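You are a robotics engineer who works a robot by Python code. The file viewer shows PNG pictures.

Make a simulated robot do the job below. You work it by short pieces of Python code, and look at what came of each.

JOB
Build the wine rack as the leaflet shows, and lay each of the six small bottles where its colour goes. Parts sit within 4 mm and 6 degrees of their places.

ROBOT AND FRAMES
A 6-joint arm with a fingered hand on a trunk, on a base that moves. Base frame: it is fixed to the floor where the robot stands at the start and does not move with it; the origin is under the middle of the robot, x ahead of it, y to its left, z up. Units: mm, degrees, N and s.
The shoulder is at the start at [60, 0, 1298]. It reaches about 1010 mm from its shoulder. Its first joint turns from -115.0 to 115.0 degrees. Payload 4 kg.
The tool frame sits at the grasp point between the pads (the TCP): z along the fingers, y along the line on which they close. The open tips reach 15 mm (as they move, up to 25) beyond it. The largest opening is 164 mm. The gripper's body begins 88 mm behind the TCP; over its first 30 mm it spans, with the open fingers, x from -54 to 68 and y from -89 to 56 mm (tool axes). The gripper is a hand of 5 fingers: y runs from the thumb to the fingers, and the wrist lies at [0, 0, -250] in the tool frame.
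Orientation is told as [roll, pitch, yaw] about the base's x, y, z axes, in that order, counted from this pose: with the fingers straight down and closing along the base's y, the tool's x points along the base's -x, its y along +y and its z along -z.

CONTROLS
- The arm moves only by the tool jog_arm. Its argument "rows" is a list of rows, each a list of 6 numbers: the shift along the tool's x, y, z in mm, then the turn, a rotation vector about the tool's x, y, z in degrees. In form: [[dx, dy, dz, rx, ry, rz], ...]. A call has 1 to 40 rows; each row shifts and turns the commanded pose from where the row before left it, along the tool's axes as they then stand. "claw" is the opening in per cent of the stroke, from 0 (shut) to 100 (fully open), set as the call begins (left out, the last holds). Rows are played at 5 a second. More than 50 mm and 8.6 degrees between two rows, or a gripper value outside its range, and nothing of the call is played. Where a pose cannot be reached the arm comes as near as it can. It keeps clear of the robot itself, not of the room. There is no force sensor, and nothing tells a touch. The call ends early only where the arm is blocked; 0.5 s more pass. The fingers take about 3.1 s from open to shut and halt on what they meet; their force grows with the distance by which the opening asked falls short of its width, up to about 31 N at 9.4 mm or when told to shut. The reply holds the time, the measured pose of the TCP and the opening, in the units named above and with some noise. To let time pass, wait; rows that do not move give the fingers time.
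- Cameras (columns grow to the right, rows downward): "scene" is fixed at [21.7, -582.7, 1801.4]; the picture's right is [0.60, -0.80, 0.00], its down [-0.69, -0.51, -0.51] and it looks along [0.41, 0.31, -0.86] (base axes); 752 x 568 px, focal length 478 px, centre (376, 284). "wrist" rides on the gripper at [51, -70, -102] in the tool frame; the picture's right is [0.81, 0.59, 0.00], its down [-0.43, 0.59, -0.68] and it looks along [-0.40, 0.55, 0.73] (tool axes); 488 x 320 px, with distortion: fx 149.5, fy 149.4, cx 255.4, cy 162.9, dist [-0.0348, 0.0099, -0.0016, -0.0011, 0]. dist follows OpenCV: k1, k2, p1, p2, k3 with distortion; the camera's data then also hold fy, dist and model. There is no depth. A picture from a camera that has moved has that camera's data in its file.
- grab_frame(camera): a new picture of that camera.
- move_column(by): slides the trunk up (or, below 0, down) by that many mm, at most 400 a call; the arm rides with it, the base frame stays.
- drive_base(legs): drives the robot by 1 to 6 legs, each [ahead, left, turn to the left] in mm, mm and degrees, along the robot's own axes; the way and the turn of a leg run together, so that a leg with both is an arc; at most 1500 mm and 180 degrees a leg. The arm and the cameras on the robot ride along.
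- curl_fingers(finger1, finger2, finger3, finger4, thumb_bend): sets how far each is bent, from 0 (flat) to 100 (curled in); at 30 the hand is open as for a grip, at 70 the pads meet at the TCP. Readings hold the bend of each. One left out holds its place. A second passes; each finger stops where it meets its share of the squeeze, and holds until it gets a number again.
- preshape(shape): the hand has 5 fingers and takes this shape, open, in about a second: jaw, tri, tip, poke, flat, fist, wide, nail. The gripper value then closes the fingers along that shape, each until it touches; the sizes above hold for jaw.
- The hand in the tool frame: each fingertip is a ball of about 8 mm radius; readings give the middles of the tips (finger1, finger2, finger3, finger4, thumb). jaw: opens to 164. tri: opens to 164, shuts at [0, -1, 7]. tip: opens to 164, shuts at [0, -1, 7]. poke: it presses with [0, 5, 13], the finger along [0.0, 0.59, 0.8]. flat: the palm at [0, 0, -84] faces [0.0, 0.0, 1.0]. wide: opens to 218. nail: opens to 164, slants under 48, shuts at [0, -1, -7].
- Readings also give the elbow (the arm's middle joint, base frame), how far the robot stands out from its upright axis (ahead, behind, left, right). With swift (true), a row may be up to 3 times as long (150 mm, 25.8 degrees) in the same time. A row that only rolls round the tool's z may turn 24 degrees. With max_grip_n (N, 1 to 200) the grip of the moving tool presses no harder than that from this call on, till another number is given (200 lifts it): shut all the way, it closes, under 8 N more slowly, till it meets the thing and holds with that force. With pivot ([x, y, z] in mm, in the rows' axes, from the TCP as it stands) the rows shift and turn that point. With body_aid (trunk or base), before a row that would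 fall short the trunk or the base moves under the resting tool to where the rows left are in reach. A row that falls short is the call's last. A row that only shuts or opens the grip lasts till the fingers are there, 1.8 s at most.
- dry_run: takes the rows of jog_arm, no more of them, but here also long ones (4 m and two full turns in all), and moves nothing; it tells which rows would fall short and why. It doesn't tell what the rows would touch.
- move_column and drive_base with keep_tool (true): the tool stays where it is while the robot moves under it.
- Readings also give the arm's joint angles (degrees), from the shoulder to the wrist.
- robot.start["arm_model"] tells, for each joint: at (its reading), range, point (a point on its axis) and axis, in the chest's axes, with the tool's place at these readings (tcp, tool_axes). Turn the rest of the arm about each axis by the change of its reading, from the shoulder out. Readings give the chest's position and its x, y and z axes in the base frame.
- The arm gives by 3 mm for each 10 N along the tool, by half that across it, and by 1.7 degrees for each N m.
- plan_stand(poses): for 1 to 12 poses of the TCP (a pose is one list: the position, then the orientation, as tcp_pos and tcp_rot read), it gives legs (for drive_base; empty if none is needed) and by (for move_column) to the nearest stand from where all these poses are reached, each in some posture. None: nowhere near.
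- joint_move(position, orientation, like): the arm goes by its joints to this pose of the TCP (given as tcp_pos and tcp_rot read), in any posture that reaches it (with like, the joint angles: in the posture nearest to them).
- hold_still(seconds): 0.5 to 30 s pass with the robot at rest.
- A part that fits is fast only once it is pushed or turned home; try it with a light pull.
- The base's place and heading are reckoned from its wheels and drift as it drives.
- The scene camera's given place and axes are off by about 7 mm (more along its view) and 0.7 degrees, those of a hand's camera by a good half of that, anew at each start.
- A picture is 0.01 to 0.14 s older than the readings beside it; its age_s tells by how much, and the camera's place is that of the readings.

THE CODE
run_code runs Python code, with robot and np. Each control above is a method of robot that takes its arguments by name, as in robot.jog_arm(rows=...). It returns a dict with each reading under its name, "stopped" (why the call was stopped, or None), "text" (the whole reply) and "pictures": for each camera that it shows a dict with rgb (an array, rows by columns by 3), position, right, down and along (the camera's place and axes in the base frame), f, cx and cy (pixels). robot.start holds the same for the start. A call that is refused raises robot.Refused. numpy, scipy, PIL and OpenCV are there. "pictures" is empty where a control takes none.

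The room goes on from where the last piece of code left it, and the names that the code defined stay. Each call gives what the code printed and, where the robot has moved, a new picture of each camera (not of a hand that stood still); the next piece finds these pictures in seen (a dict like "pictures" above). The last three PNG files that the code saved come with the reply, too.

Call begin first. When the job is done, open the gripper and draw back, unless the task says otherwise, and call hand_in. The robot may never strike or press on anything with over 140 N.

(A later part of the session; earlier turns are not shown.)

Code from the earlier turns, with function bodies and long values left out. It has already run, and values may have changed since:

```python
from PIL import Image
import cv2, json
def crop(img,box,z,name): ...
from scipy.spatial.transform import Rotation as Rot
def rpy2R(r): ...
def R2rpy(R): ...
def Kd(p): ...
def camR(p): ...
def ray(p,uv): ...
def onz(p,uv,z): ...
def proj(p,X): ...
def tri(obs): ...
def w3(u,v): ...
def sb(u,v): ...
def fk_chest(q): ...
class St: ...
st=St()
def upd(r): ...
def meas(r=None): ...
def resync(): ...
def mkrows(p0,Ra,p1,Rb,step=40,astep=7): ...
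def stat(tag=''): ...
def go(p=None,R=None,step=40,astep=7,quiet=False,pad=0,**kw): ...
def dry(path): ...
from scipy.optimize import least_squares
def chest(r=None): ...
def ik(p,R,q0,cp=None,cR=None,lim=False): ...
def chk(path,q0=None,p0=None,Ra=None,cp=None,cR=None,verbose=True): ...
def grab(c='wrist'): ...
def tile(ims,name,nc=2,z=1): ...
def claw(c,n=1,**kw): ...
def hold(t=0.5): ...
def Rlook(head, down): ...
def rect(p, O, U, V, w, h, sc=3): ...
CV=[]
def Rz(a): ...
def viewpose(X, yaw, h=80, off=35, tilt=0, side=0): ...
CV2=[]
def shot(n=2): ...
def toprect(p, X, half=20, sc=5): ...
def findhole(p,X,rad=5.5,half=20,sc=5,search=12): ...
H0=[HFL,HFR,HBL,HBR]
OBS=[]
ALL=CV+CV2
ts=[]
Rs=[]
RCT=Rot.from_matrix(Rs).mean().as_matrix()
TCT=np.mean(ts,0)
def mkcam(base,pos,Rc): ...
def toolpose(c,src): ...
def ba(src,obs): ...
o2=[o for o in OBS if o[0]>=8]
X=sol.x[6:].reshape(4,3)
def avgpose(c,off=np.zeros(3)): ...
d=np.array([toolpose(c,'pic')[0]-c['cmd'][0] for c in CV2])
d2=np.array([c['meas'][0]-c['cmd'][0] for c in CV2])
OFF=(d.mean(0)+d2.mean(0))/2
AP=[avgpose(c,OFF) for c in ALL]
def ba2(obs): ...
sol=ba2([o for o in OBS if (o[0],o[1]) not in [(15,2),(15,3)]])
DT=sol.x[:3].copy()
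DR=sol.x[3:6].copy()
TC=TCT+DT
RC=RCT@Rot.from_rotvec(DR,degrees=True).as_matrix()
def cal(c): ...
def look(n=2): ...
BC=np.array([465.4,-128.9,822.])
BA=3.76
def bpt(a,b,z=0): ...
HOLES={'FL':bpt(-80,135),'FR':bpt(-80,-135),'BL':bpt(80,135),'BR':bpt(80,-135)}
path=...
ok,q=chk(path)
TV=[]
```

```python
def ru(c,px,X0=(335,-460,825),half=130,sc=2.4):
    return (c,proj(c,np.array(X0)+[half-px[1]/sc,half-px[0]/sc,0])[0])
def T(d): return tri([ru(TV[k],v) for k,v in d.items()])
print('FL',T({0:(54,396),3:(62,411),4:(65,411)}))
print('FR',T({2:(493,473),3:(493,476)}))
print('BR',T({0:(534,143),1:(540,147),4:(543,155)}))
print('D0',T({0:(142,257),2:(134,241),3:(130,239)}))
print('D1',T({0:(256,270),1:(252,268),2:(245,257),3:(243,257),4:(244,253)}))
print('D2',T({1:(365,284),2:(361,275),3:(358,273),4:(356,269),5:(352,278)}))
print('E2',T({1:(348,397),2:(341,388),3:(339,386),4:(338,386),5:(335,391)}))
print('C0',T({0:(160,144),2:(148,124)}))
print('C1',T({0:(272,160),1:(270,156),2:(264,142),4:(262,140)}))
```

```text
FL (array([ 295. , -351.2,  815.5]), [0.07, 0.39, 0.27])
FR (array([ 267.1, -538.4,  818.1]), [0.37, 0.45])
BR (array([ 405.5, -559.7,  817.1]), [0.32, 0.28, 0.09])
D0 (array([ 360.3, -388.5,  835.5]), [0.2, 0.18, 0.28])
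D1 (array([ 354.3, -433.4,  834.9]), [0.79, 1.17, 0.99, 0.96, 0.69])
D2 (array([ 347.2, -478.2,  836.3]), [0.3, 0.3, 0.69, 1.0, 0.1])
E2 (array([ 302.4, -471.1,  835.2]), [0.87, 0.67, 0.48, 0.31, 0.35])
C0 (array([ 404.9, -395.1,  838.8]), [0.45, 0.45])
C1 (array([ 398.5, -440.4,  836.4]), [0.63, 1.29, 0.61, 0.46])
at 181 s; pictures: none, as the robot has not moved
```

```python
TA=-8.5; TCN=np.array([350.6,-455.7,835.5])
def tpt(i,k): return TCN+Rz(TA)@np.array([45.*(i-1),45.*(1.5-k),0])   # i: 0 near row,1 mid,2 caps ; k: 0 left..3 right
def circ(im,c,r,col=(0,255,0)): cv2.circle(im,tuple(int(round(v*16)) for v in c),int(r*16),col,1,cv2.LINE_AA,4)
def bright(im,t=200):
    m=np.percentile(im[...,0],97); return np.clip(im.astype(float)*t/max(m,1),0,255).astype(np.uint8)
ims=[]
for c in TV:
    for i in (0,1):
        for k in range(4):
            im=bright(toprect(c,tpt(i,k),14,8),230); circ(im,(112,112),6*8); ims.append(im)
tile(ims,'a.png',8)
```

```text
at 181 s; pictures: a.png
```

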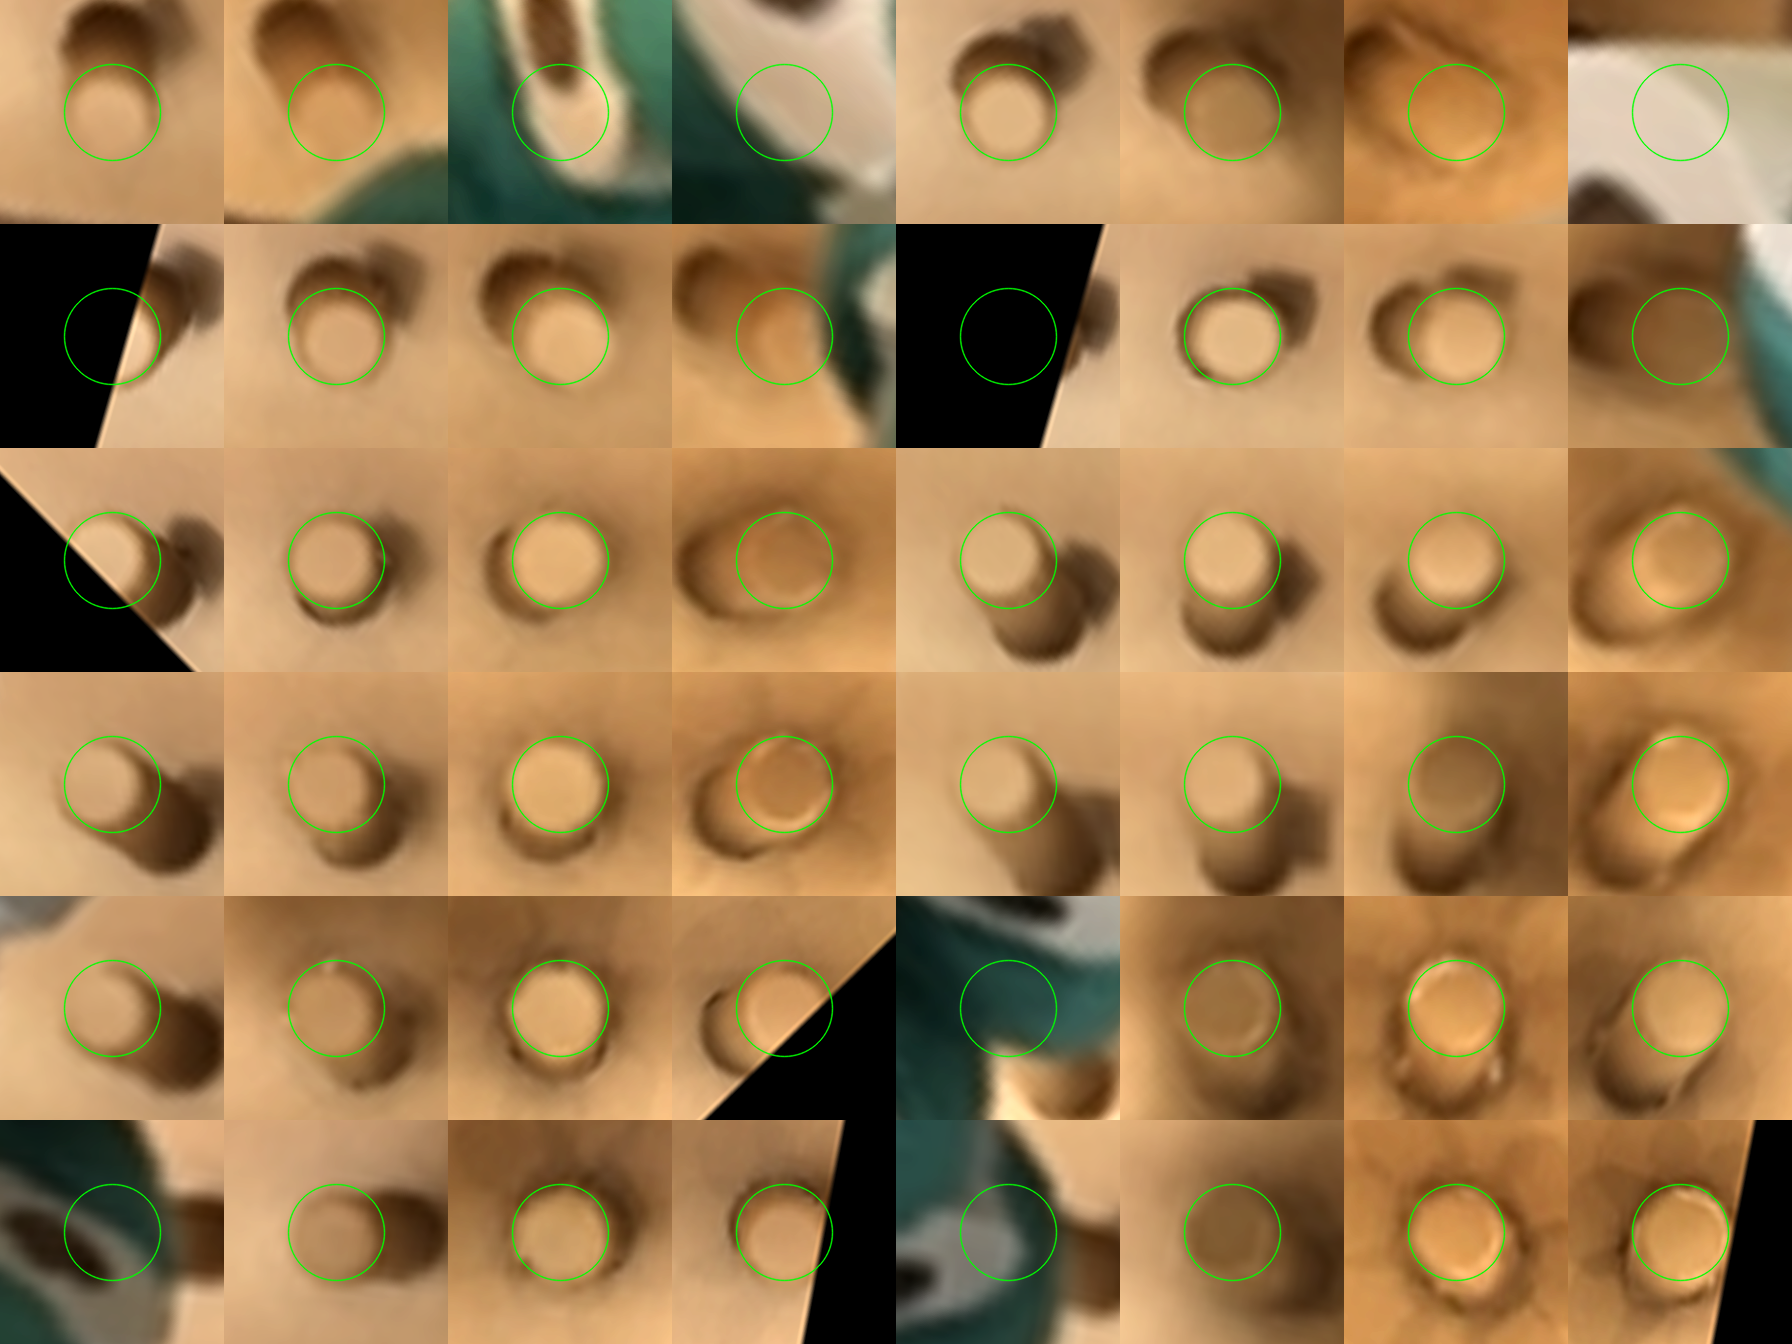

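```python
CC=[cal(c) for c in CV2]
# vertical plane picture of the board's front side and right side
def siderect(c,P0,P1,z0,z1,sc=6):
    P0=np.array(P0,float);P1=np.array(P1,float);U=(P1-P0);U[2]=0;L=np.linalg.norm(U);U/=L
    return rect(c,[P0[0],P0[1],z1],U,[0,0,-1],L,z1-z0,sc)
ims=[]
for c in [CC[3],CC[6],CC[2]]:
    ims.append(toprect(c,BC,190,2))
tile(ims,'a.png',2)
im=siderect(TV[3],bpt(120,-165),bpt(-120,-165),795,835,6); im2=siderect(TV[2],bpt(120,-165),bpt(-120,-165),795,835,6)
for i in (im,im2):
    for z in (822,810): cv2.line(i,(0,int((835-z)*6)),(100,int((835-z)*6)),(0,255,0))
tile([im,im2],'b.png',1)
```

```text
at 181 s; pictures: a.png, b.png
```

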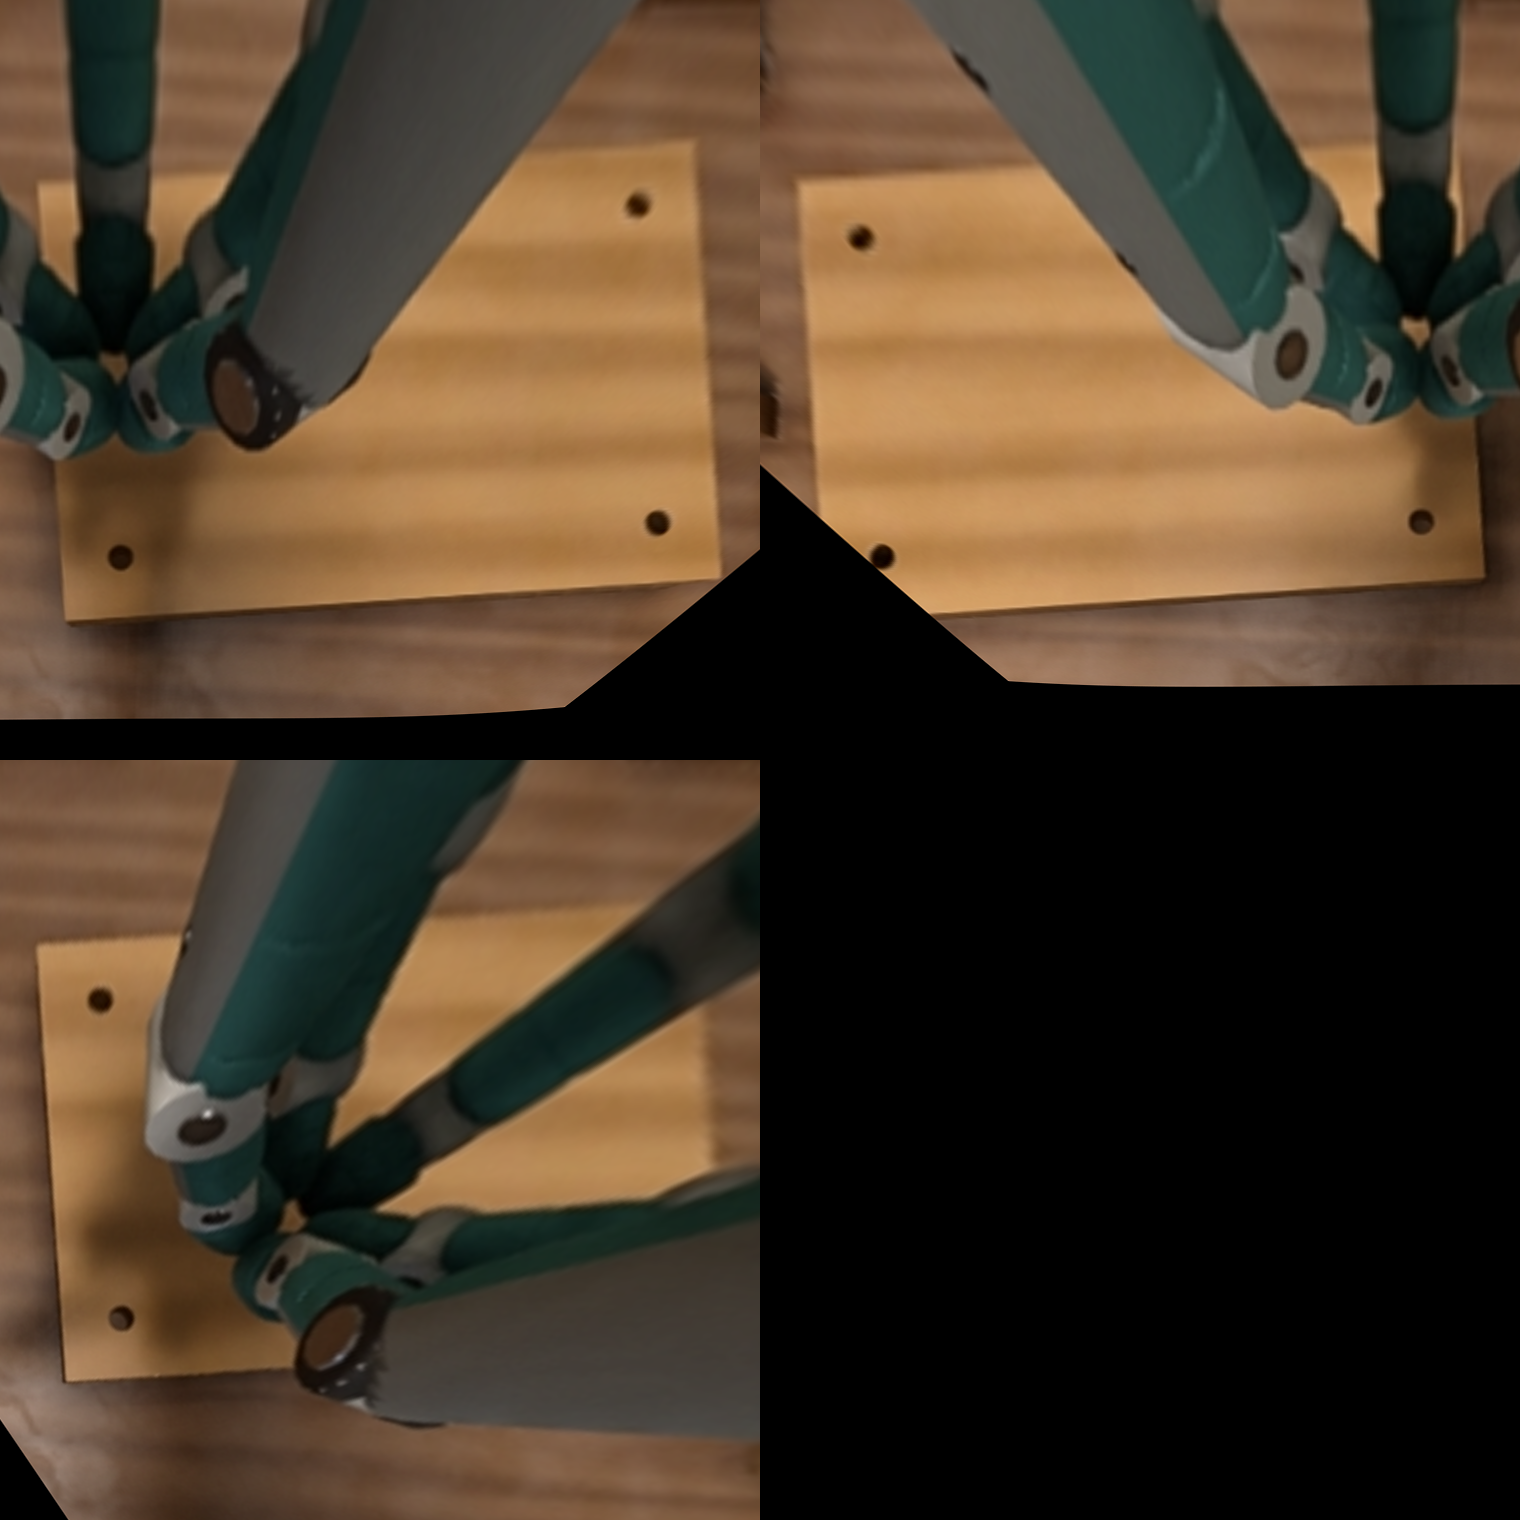

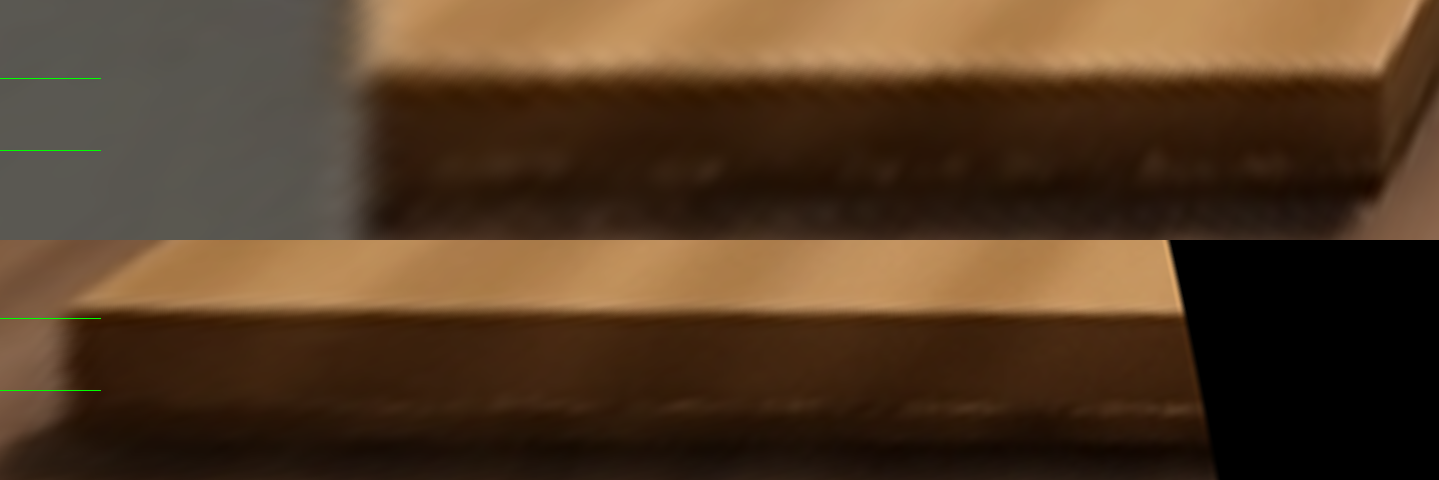

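```python
ZT=806.5; TCN=np.array([350.6,-455.3,836.5])
def goa(p,R=None,**kw):
    # go to an actual pose (the command is offset by the known bias)
    return go(np.array(p,float)-OFF,R,**kw)
go([315,-320,940],[0,0,-40]); go([315,-320,940],[0,0,-98.5])
upd(robot.preshape(shape='tip')); claw(16,3); hold(.5)
D=tpt(0,0); print(D)
goa([D[0],D[1],880],[0,0,-98.5]); c=look(); print(c['tp'],c['tips'])
def overlay(c,circles=(),box=(175,70,335,230),z=6,pts=(),lines=(),gain=1.0):
    im=np.clip(c['rgb'][box[1]:box[3],box[0]:box[2]]*float(gain),0,255).astype(np.uint8); im=cv2.resize(im,None,fx=z,fy=z,interpolation=cv2.INTER_CUBIC)
    def tp(X): return np.round(((proj(c,X)-box[:2]+.5)*z-.5)*16).astype(np.int32)
    th=np.linspace(0,2*np.pi,40)
    for cc in circles:
        X,r=cc[:2]; col=cc[2] if len(cc)>2 else (0,255,0); B=cc[3] if len(cc)>3 else np.eye(3)
        cv2.polylines(im,[tp(np.array(X)+r*np.c_[np.cos(th),np.sin(th),0*th]@B.T)],True,col,1,cv2.LINE_AA,4)
    for X in pts: cv2.circle(im,tuple(int(v) for v in tp(X)[0]),32,(255,0,255),-1,cv2.LINE_AA,4)
    for L in lines:
        L=np.array(L,float); Q=np.concatenate([np.linspace(a,b,8) for a,b in zip(L[:-1],L[1:])]); cv2.polylines(im,[tp(Q)],False,(0,255,255),1,cv2.LINE_AA,4)
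    return im
Image.fromarray(overlay(c,[(tpt(i,k),5) for i in (0,1) for k in range(4)],pts=[c['tp']+c['tR']@t for t in c['tips']],gain=1.3)).save('a.png')
```

```text
t 184.5 pos [312.5, -319.6, 940.7] rot [-0.1, 0.3, -39.8] err [-2.5  0.4  0.7] [0.1 0.3 0.2] grip 7.2 q [45.5, 25.1, 0.0, 120.0, -0.1, 35.1, -95.6] 
 t 186.9 pos [313.9, -318.4, 941.6] rot [-0.5, 0.4, -98.4] err [-1.1  1.6  1.6] [0.5 0.4 0.1] grip 7.2 q [45.6, 25.1, 0.0, 119.7, 0.2, 35.7, -37.4] 
[ 316.1 -381.9  836.5]
 t 193.8 pos [317.2, -380.1, 878.6] rot [-0.5, 0.4, -98.3] err [-0.2  2.7 -0.5] [0.5 0.4 0.2] grip 28.0 q [50.4, 38.2, 0.0, 109.4, 0.1, 32.9, -42.2] 
[ 316.  -381.7  879.2] [[ 111.6  -36.7   -8.7]
 [  11.8   17.2    6.2]
 [ -11.7   17.3    5.9]
 [-110.3  -35.5   -9.4]
 [   0.4  -20.7    6. ]]
at 194 s; pictures: scene, wrist, a.png
```

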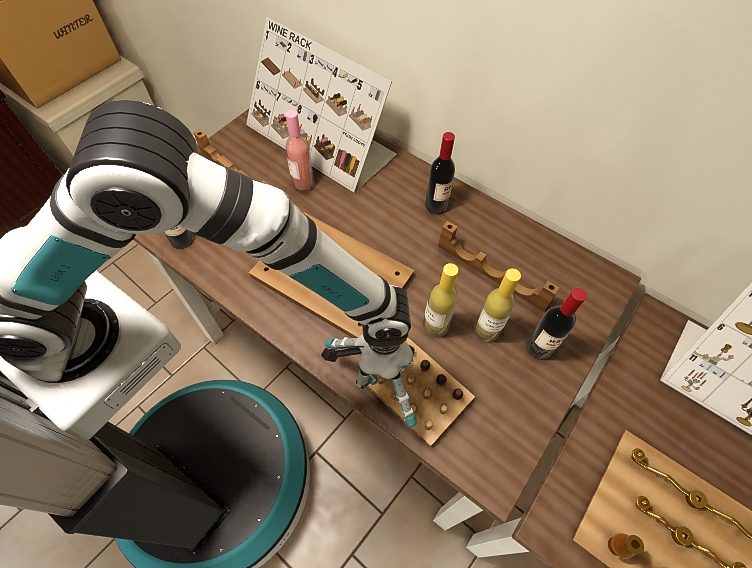

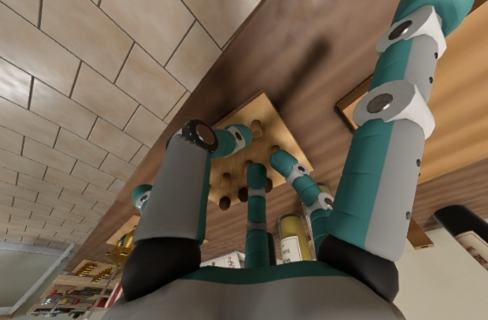

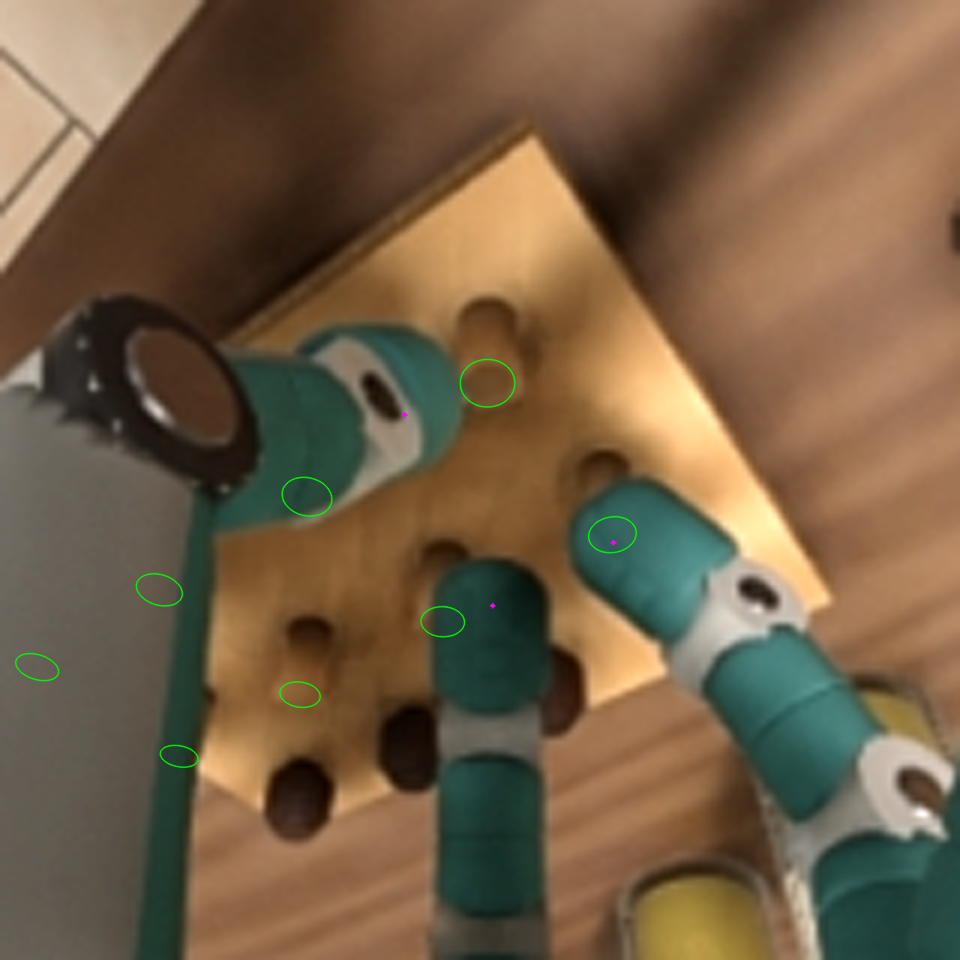

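```python
L=CV2+TV+[c]
w=np.array([Rot.from_matrix(x['meas'][1]@x['cmd'][1].T).as_rotvec(degrees=True) for x in L]); print(np.round(w.mean(0),2).tolist(),np.round(w.std(0),2).tolist())
w=w.mean(0); E=Rot.from_rotvec(w,degrees=True).as_matrix()
e=np.array([x['meas'][0]-(st.p+E@(x['cmd'][0]-st.p)) for x in L]); print(e.mean(0),e.std(0))
st.p=st.p+e.mean(0); st.R=E@st.R; OFF=np.zeros(3)
go([D[0],D[1],860],[0,0,-98.5]); go([D[0],D[1],838.5],step=8); c=look(); print(c['tp'],c['tips'])
Image.fromarray(overlay(c,[(D,5),(D-[0,0,20],6)],box=(205,100,305,200),z=9,pts=[c['tp']+c['tR']@t for t in c['tips']],gain=1.5)).save('a.png')
```

```text
[0.22, 0.28, 0.11] [0.16, 0.15, 0.13]
[-0.9  0.9  0.5] [1.  0.9 1.1]
 t 195.1 pos [316.8, -382.5, 859.8] rot [0.0, 0.1, -98.2] err [ 0.7 -0.6 -0.2] [ 0.1 -0.   0.3] grip 28.0 q [50.4, 40.7, 0.0, 109.0, 0.1, 30.4, -42.2] 
 t 196.0 pos [316.4, -382.6, 838.7] rot [0.0, 0.1, -98.2] err [ 0.3 -0.7  0.2] [ 0.1 -0.   0.3] grip 28.0 q [50.3, 43.4, 0.0, 108.4, 0.1, 28.3, -42.1] 
[ 316.2 -382.2  838.4] [[ 111.6  -36.7   -8.7]
 [  11.8   17.2    6.2]
 [ -11.7   17.3    5.9]
 [-110.3  -35.5   -9.4]
 [   0.4  -20.7    6. ]]
at 197 s; pictures: scene, wrist, a.png
```

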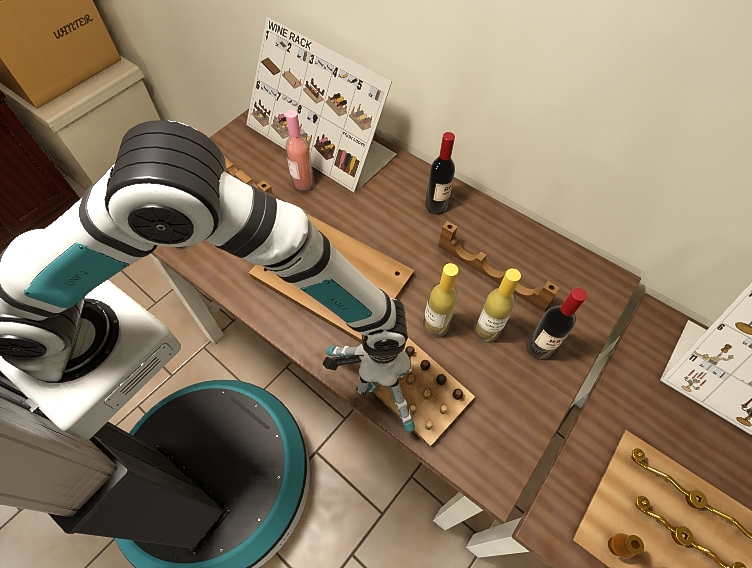

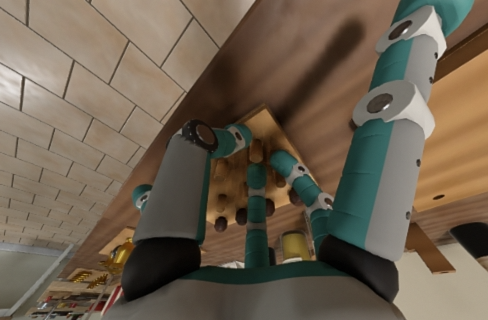

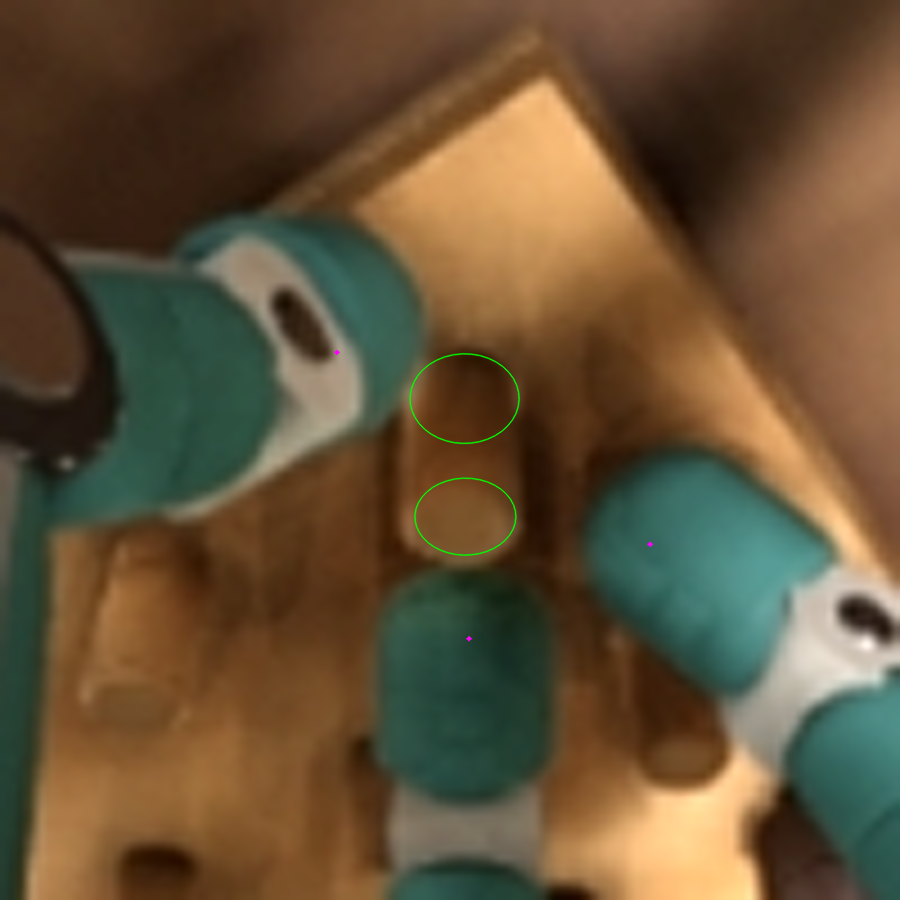

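```python
r=claw(0,1,max_grip_n=12); r=hold(1.0); print(r['grip_width'],r['fingertips'],r['bend']); stat()
c0=look()
go(st.p+[0,0,16],step=4); go(st.p+[0,0,40],step=10); c=look(); print(st.r['grip_width'],c['tips'])
def inhand(c,zt=2,L=30,r=6,xy=(0,0)):
    return [(c['tp']+c['tR']@[xy[0],xy[1],zt],r-1.2),(c['tp']+c['tR']@[xy[0],xy[1],zt+L-1.2],r),(c['tp']+c['tR']@[xy[0],xy[1],zt+L],r-1.2)]
tile([overlay(x,inhand(x),box=(205,100,305,200),z=9,pts=[x['tp']+x['tR']@t for t in x['tips']],gain=1.6) for x in (c0,c)],'a.png')
```

```text
9.5 [[99.6, -31.9, 0.0], [5.9, 9.8, 5.9], [-6.0, 8.1, 6.1], [-95.1, -30.6, 3.2], [0.3, -10.9, 5.7]] [17.0, 69.0, 69.0, 20.0, 67.0]
 t 198.9 pos [316.2, -382.5, 838.9] rot [0.0, 0.1, -98.2] err [ 0.1 -0.6  0.4] [ 0.1 -0.   0.3] grip 9.5 q [50.3, 43.4, 0.0, 108.4, 0.1, 28.3, -42.1] 
 t 200.6 pos [314.8, -382.7, 853.1] rot [0.0, 0.1, -98.2] err [-1.3 -0.8 -1.4] [ 0.1 -0.   0.3] grip 9.0 q [50.4, 41.3, 0.0, 109.1, 0.1, 29.8, -42.2] 
 t 201.8 pos [315.4, -381.8, 896.2] rot [0.0, 0.1, -98.2] err [-0.7  0.1  1.7] [ 0.1 -0.   0.3] grip 8.8 q [50.3, 35.9, 0.0, 110.4, 0.0, 33.8, -42.1] 
8.8 [[ 99.6 -31.9   0. ]
 [  5.4   8.4   6. ]
 [ -6.    8.1   6.1]
 [-95.1 -30.6   3.2]
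 [  0.3 -13.3   5.7]]
at 202 s; pictures: scene, wrist, a.png
```

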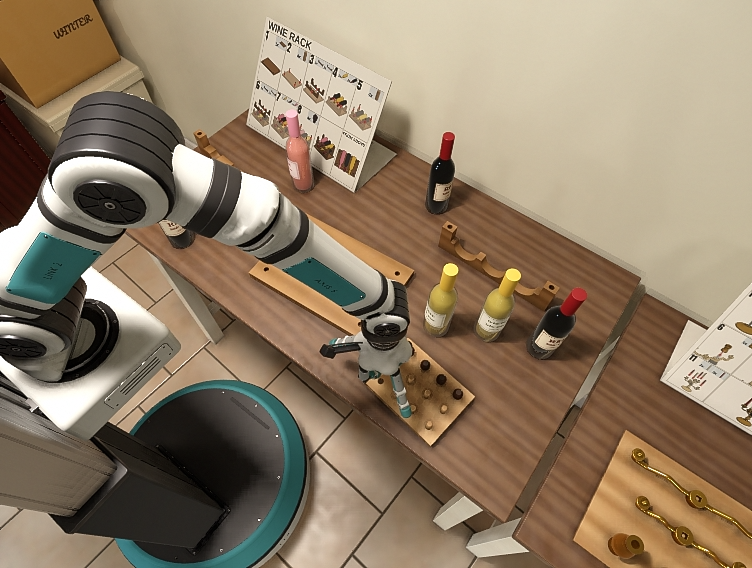

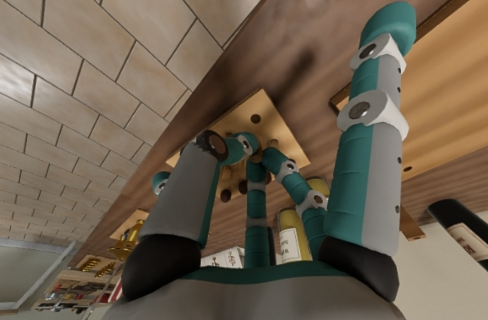

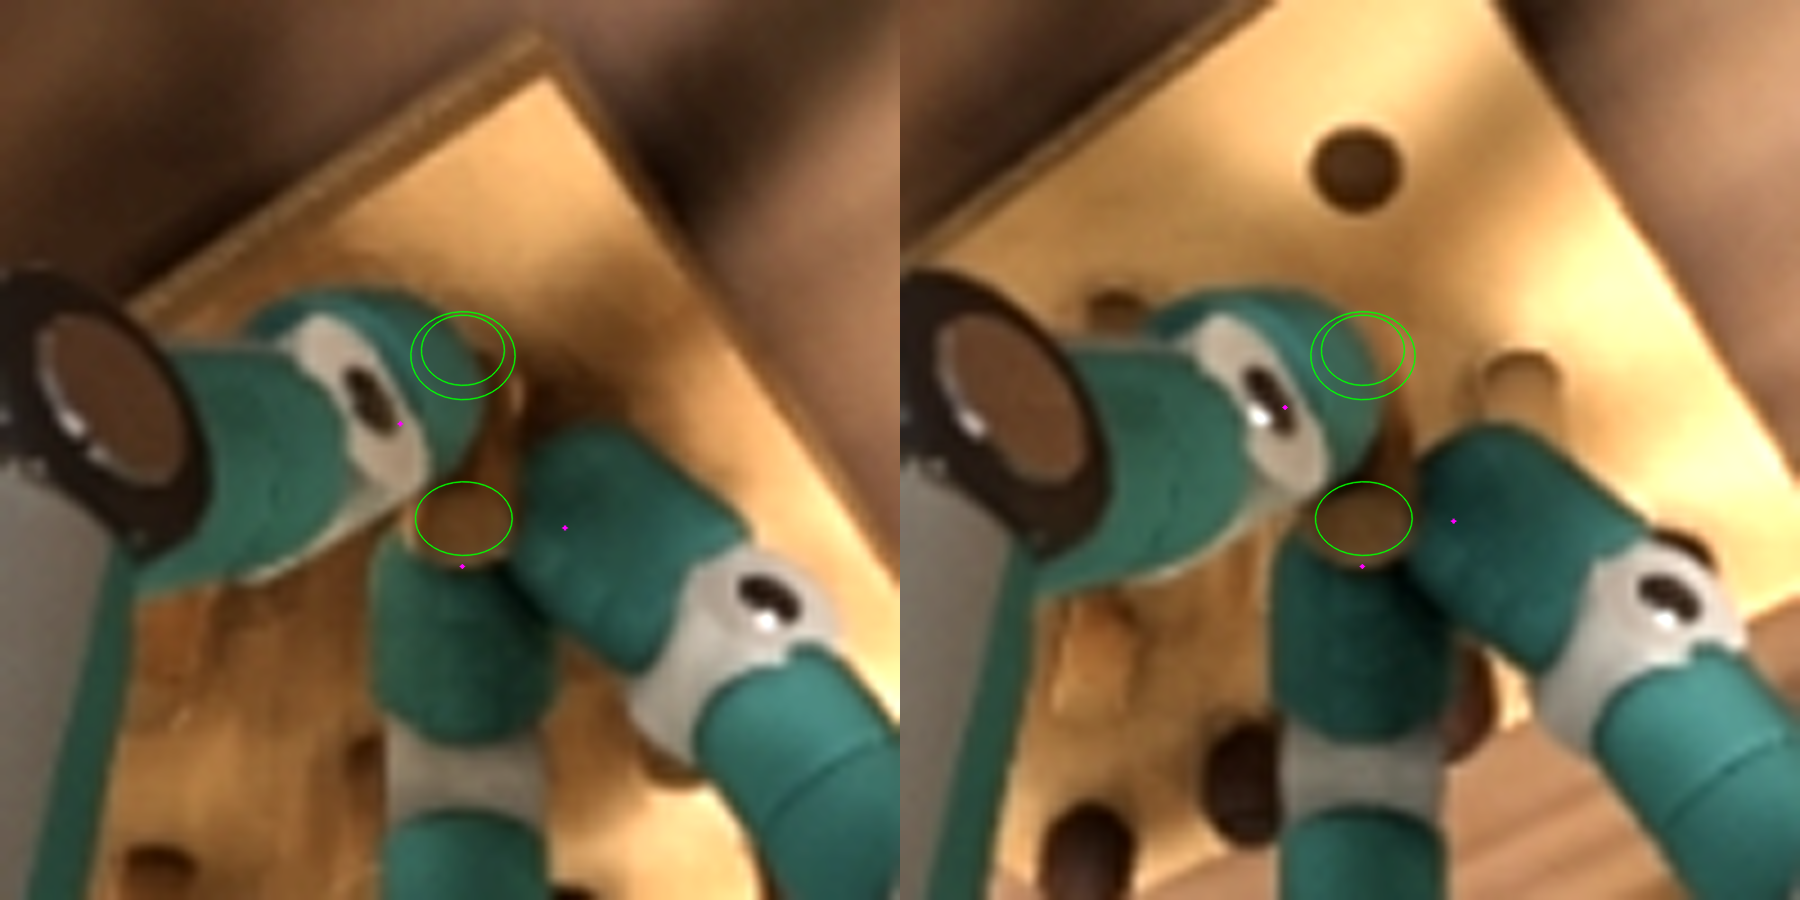

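```python
go([300,-250,930],[0,0,-90]); c1=look(4)
go([300,-150,930],[0,0,0]); c2=look(4)
go([330,-150,900],[0,0,-200]); c3=look(4)
print(st.r['grip_width'],c3['tips'])
tile([overlay(x,inhand(x,L=24),box=(230,120,280,180),z=12,gain=g) for x,g in ((c1,2),(c2,2),(c3,2))]+[overlay(x,box=(230,120,280,180),z=12,gain=g) for x,g in ((c1,2),(c2,2),(c3,2))],'a.png',3)
```

```text
t 203.8 pos [299.8, -250.1, 929.8] rot [0.1, -0.2, -90.1] err [-0.2 -0.1 -0.2] [-0.2 -0.1 -0.1] grip 8.8 q [39.7, 20.3, 0.0, 130.6, -0.2, 28.9, -39.6] 
 t 208.0 pos [298.2, -150.1, 930.0] rot [0.0, 0.2, 0.0] err [-1.8 -0.1  0. ] [0.  0.2 0. ] grip 8.9 q [26.7, 14.7, 0.0, 139.8, -0.2, 25.6, -116.4] 
 t 211.0 pos [312.1, -148.3, 918.2] rot [-0.3, 1.8, 62.3] err [-17.9   1.7  18.2] [ -1.8  -1.1 -97.7] grip 9.7 q [24.2, 17.7, 0.0, 138.3, -4.2, 23.8, -172.6] 
9.7 [[ 99.6 -31.9   0. ]
 [  7.    8.9   6.2]
 [ -5.8   9.1   7.3]
 [-95.1 -30.6   3.2]
 [  0.8 -12.    5.9]]
at 212 s; pictures: scene, wrist, a.png
```

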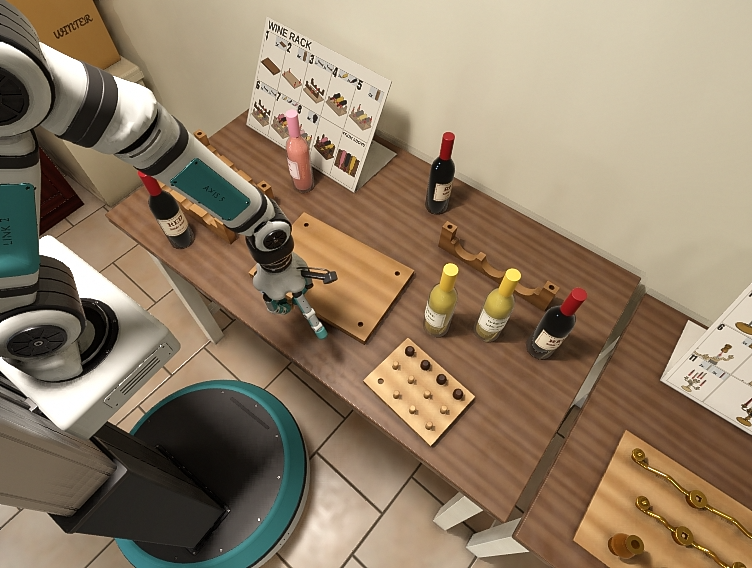

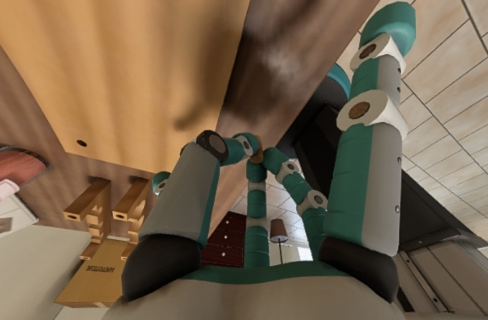

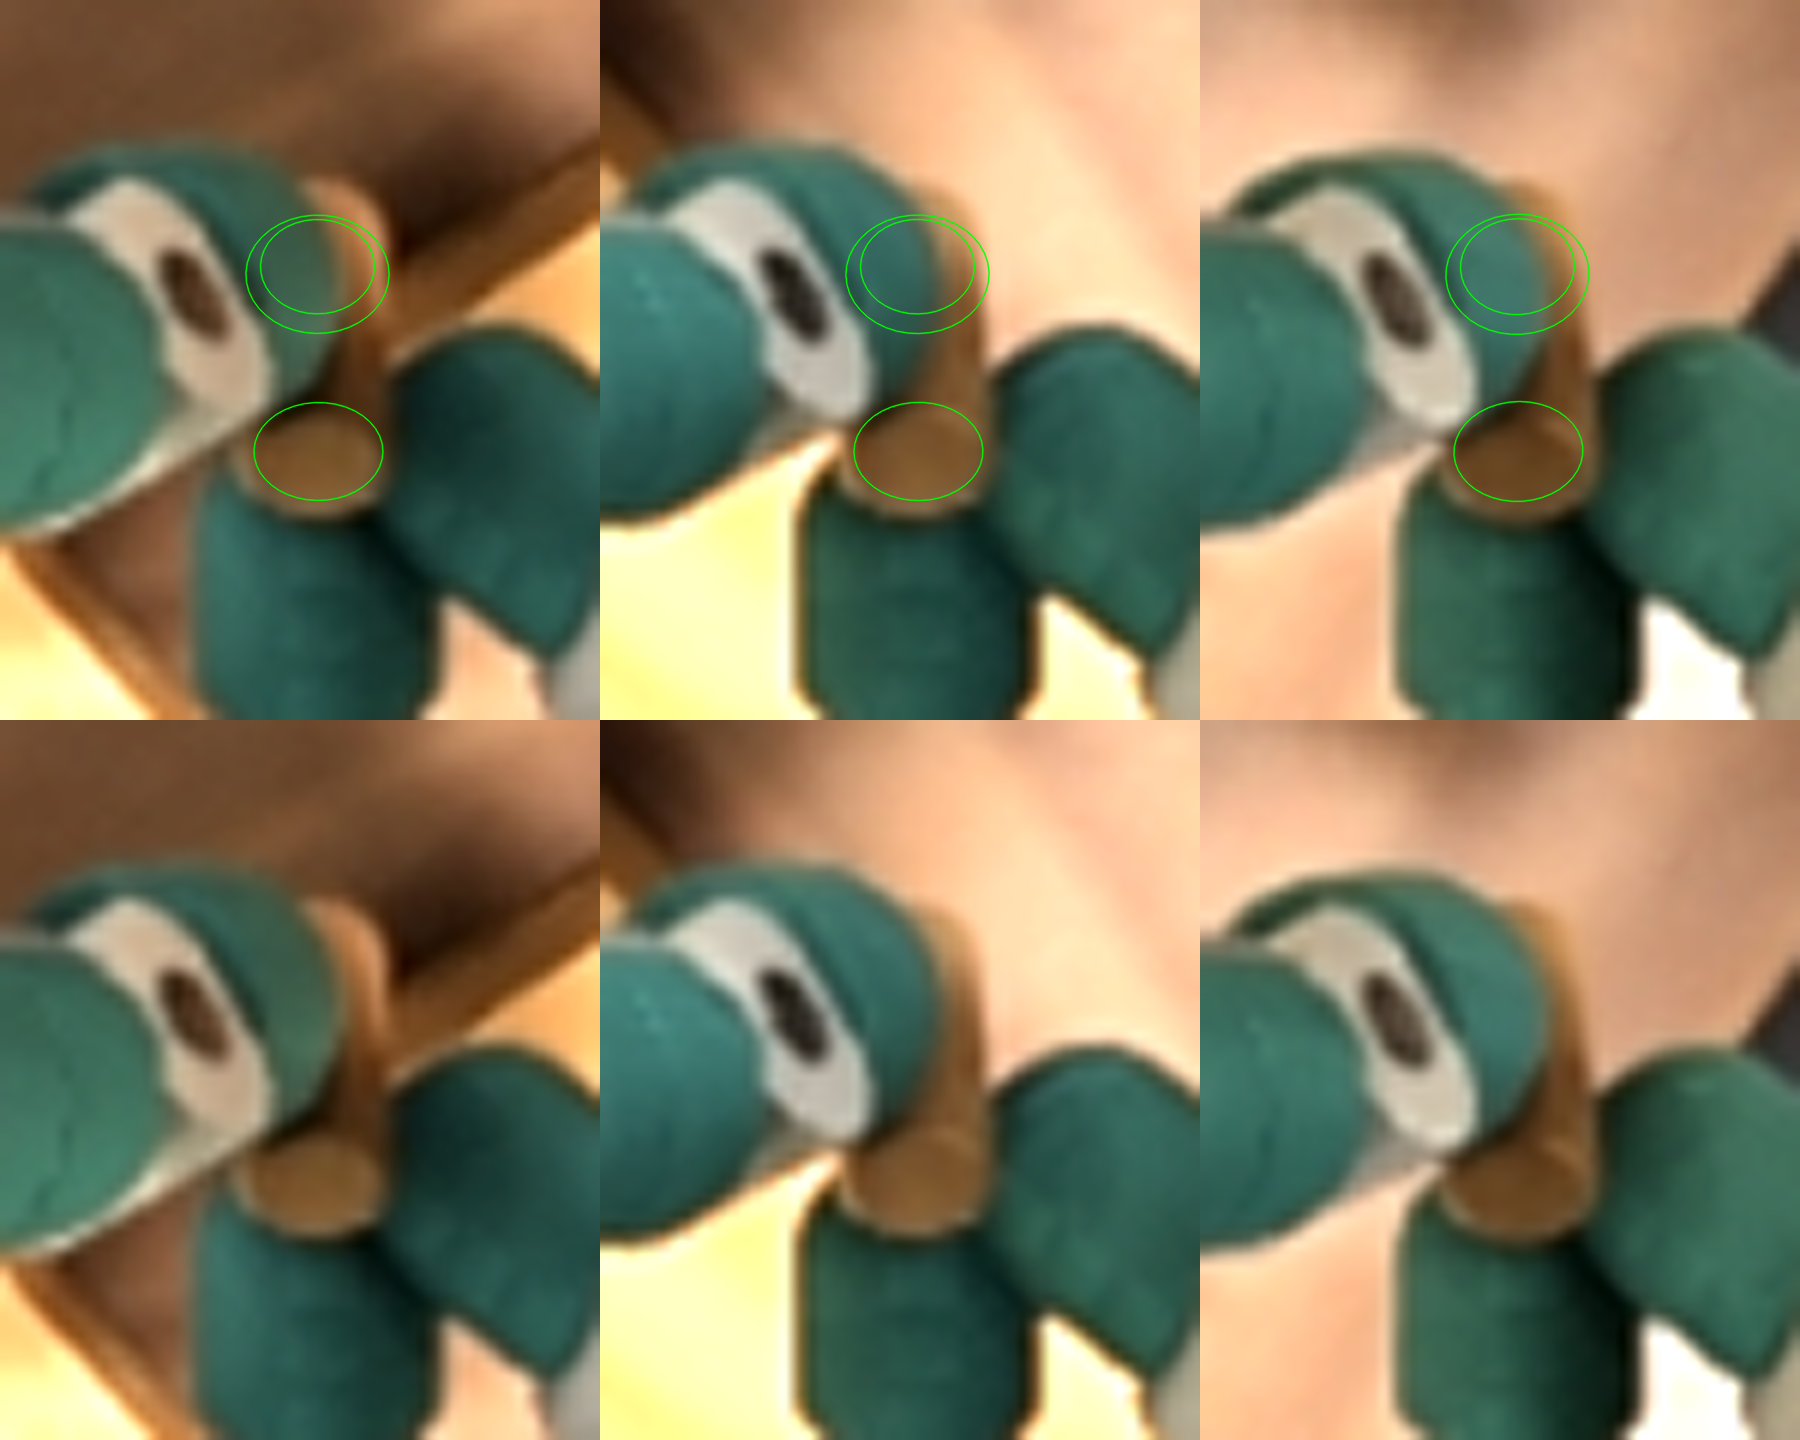

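```python
r=upd(robot.jog_arm(rows=[[0.]*6])); print(r['text']); print(r.keys())
resync()
def go(p=None,R=None,step=40,astep=7,quiet=False,pad=0,check=True,tol=6,**kw):
    p=st.p.copy() if p is None else np.array(p,float)
    R=st.R.copy() if R is None else (rpy2R(R) if np.ndim(R)==1 else np.array(R))
    if check and (np.linalg.norm(p-st.p)>15 or np.linalg.norm(Rot.from_matrix(st.R.T@R).as_rotvec())>.05):
        ok,q=chk([(p,R)],verbose=False)
        if not ok: chk([(p,R)]); raise RuntimeError('not in reach')
    rows=mkrows(st.p,st.R,p,R,step,astep)+[[0.]*6]*pad
    while rows:
        r=upd(robot.jog_arm(rows=rows[:40],**kw)); rows=rows[40:]
        if r['stopped']:
            st.p,st.R=p,R; stat('stopped'); print(r['text']); resync(); raise RuntimeError('stopped: '+str(r['stopped']))
    st.p,st.R=p,R
    pm,Rm=meas()
    if np.linalg.norm(pm-p)>tol or np.linalg.norm(Rot.from_matrix(Rm.T@R).as_rotvec(degrees=True))>tol*.7:
        stat('OFF'); print(r['text']); raise RuntimeError('pose is off')
    if not quiet: stat()
    return r
def goy(p,yaw,**kw):
    # tool straight down; turns the way round that keeps the last joint in range
    p=np.array(p,float); y0=R2rpy(st.R)[2]; d=(yaw-y0+180)%360-180
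    for dd in sorted([d,d-360,d+360],key=abs):
        n=int(abs(dd)//120)+1; path=[(st.p+(p-st.p)*(i+1)/n,[0,0,y0+dd*(i+1)/n]) for i in range(n)]
        if chk(path,verbose=False)[0]:
            for a in path: r=go(*a,**kw)
            return r
    raise RuntimeError('no way')
go([330,-150,920],[0,0,20])
go([380,-100,900],[0,0,0])
```

```text
time_s: 211.9
tcp_pos: [312.1, -148.3, 918.1]
tcp_rot: [-0.3, 1.7, 62.2]
grip_width: 9.7
shape: tip
bend: [17.0, 69.0, 69.0, 20.0, 67.0]
fingertips: [[99.6, -31.9, 0.0], [7.0, 8.9, 6.2], [-5.8, 9.1, 7.3], [-95.1, -30.6, 3.2], [0.8, -12.0, 5.9]]
joint angles: [24.2, 17.7, 0.0, 138.3, -4.1, 23.8, -172.6]
elbow: [130.2, -60.2, 1521.9]
joints allow a turn about the tool's z of: [340.0, 0.0]
trunk travel left (down, up): [-726.0, 264.0]
robot x, y, heading: [-61.7, -4.1, 0.1]
stands out: [458.0, 331.0, 308.0, 308.0]
chest position: [-60.1, 0.6, 1197.9]
chest axes: [[1.0, 0.0002, -0.0009], [-0.0002, 1.0, -0.0003], [0.0009, 0.0003, 1.0]]
dict_keys(['stopped', 'text', 'time_s', 'tcp_pos', 'tcp_rot', 'grip_width', 'shape', 'bend', 'fingertips', 'joint angles', 'elbow', "joints allow a turn about the tool's z of", 'trunk travel left (down, up)', 'robot x, y, heading', 'stands out', 'chest position', 'chest axes', 'pictures'])
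 t 214.0 pos [330.2, -150.9, 920.2] rot [0.1, -0.1, 19.8] err [ 0.2 -0.9  0.2] [ 0.1 -0.1 -0.2] grip 9.8 q [24.6, 19.1, 0.0, 135.1, 0.3, 25.8, -134.8] 
 t 215.0 pos [379.5, -98.7, 899.1] rot [0.1, 0.2, -0.2] err [-0.5  1.3 -0.9] [ 0.1  0.2 -0.2] grip 9.6 q [14.6, 25.3, 0.0, 129.6, 0.1, 25.2, -104.4]
at 215 s; pictures: scene, wrist
```

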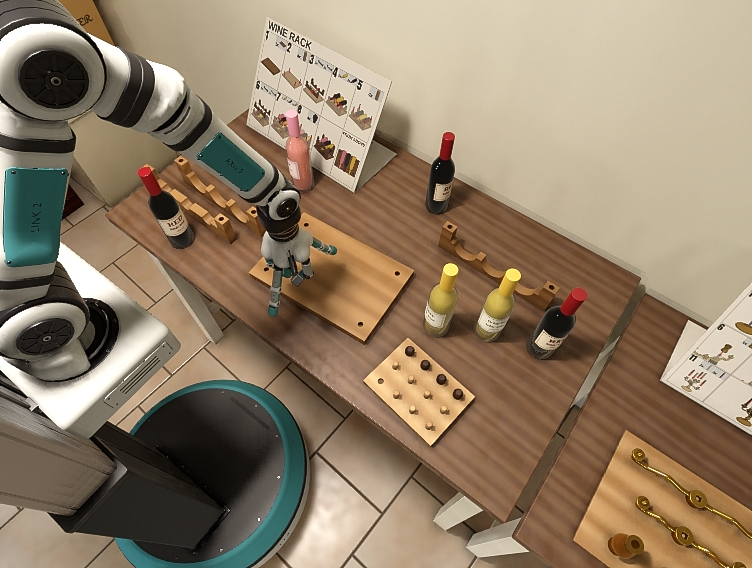

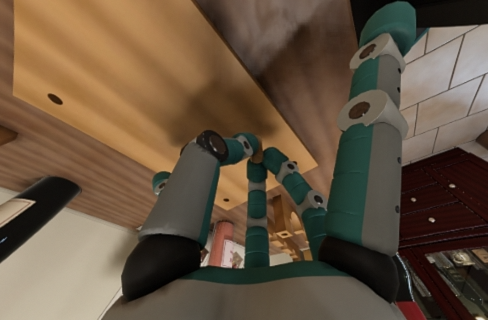

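```python
def holerel(c,H,rad=6.2):
    h=findhole(c,H,rad=rad,search=5); 
    return h
H=HOLES['FL']
go([H[0],H[1],890],[0,0,0]); go([H[0],H[1],876],step=7)
c=look(3); h=holerel(c,H); print(c['tp'],h['X'],h['r'],h['rms'],'hole-tool',c['tR'].T@(h['X']-c['tp']))
Image.fromarray(overlay(c,inhand(c,zt=1)+[(h['X'],6.2,(255,0,0))],box=(215,100,295,180),z=12,gain=1.7)).save('a.png')
```

```text
t 216.1 pos [376.1, 1.6, 889.7] rot [0.1, 0.1, -0.1] err [-0.6  1.  -0.3] [ 0.1  0.1 -0.1] grip 9.0 q [0.1, 25.5, 0.0, 132.1, 0.3, 22.3, -90.1] 
 t 216.8 pos [377.0, 0.2, 875.5] rot [0.1, 0.1, -0.1] err [ 0.3 -0.4 -0.5] [ 0.1  0.1 -0.1] grip 8.9 q [0.1, 27.8, 0.0, 131.6, 0.5, 20.6, -90.4] 
[377.    0.8 875.7] [376.1   0.5 822. ] 6.138565931817199 0.14653043091854734 hole-tool [ 0.9 -0.4 53.7]
at 217 s; pictures: scene, wrist, a.png
```

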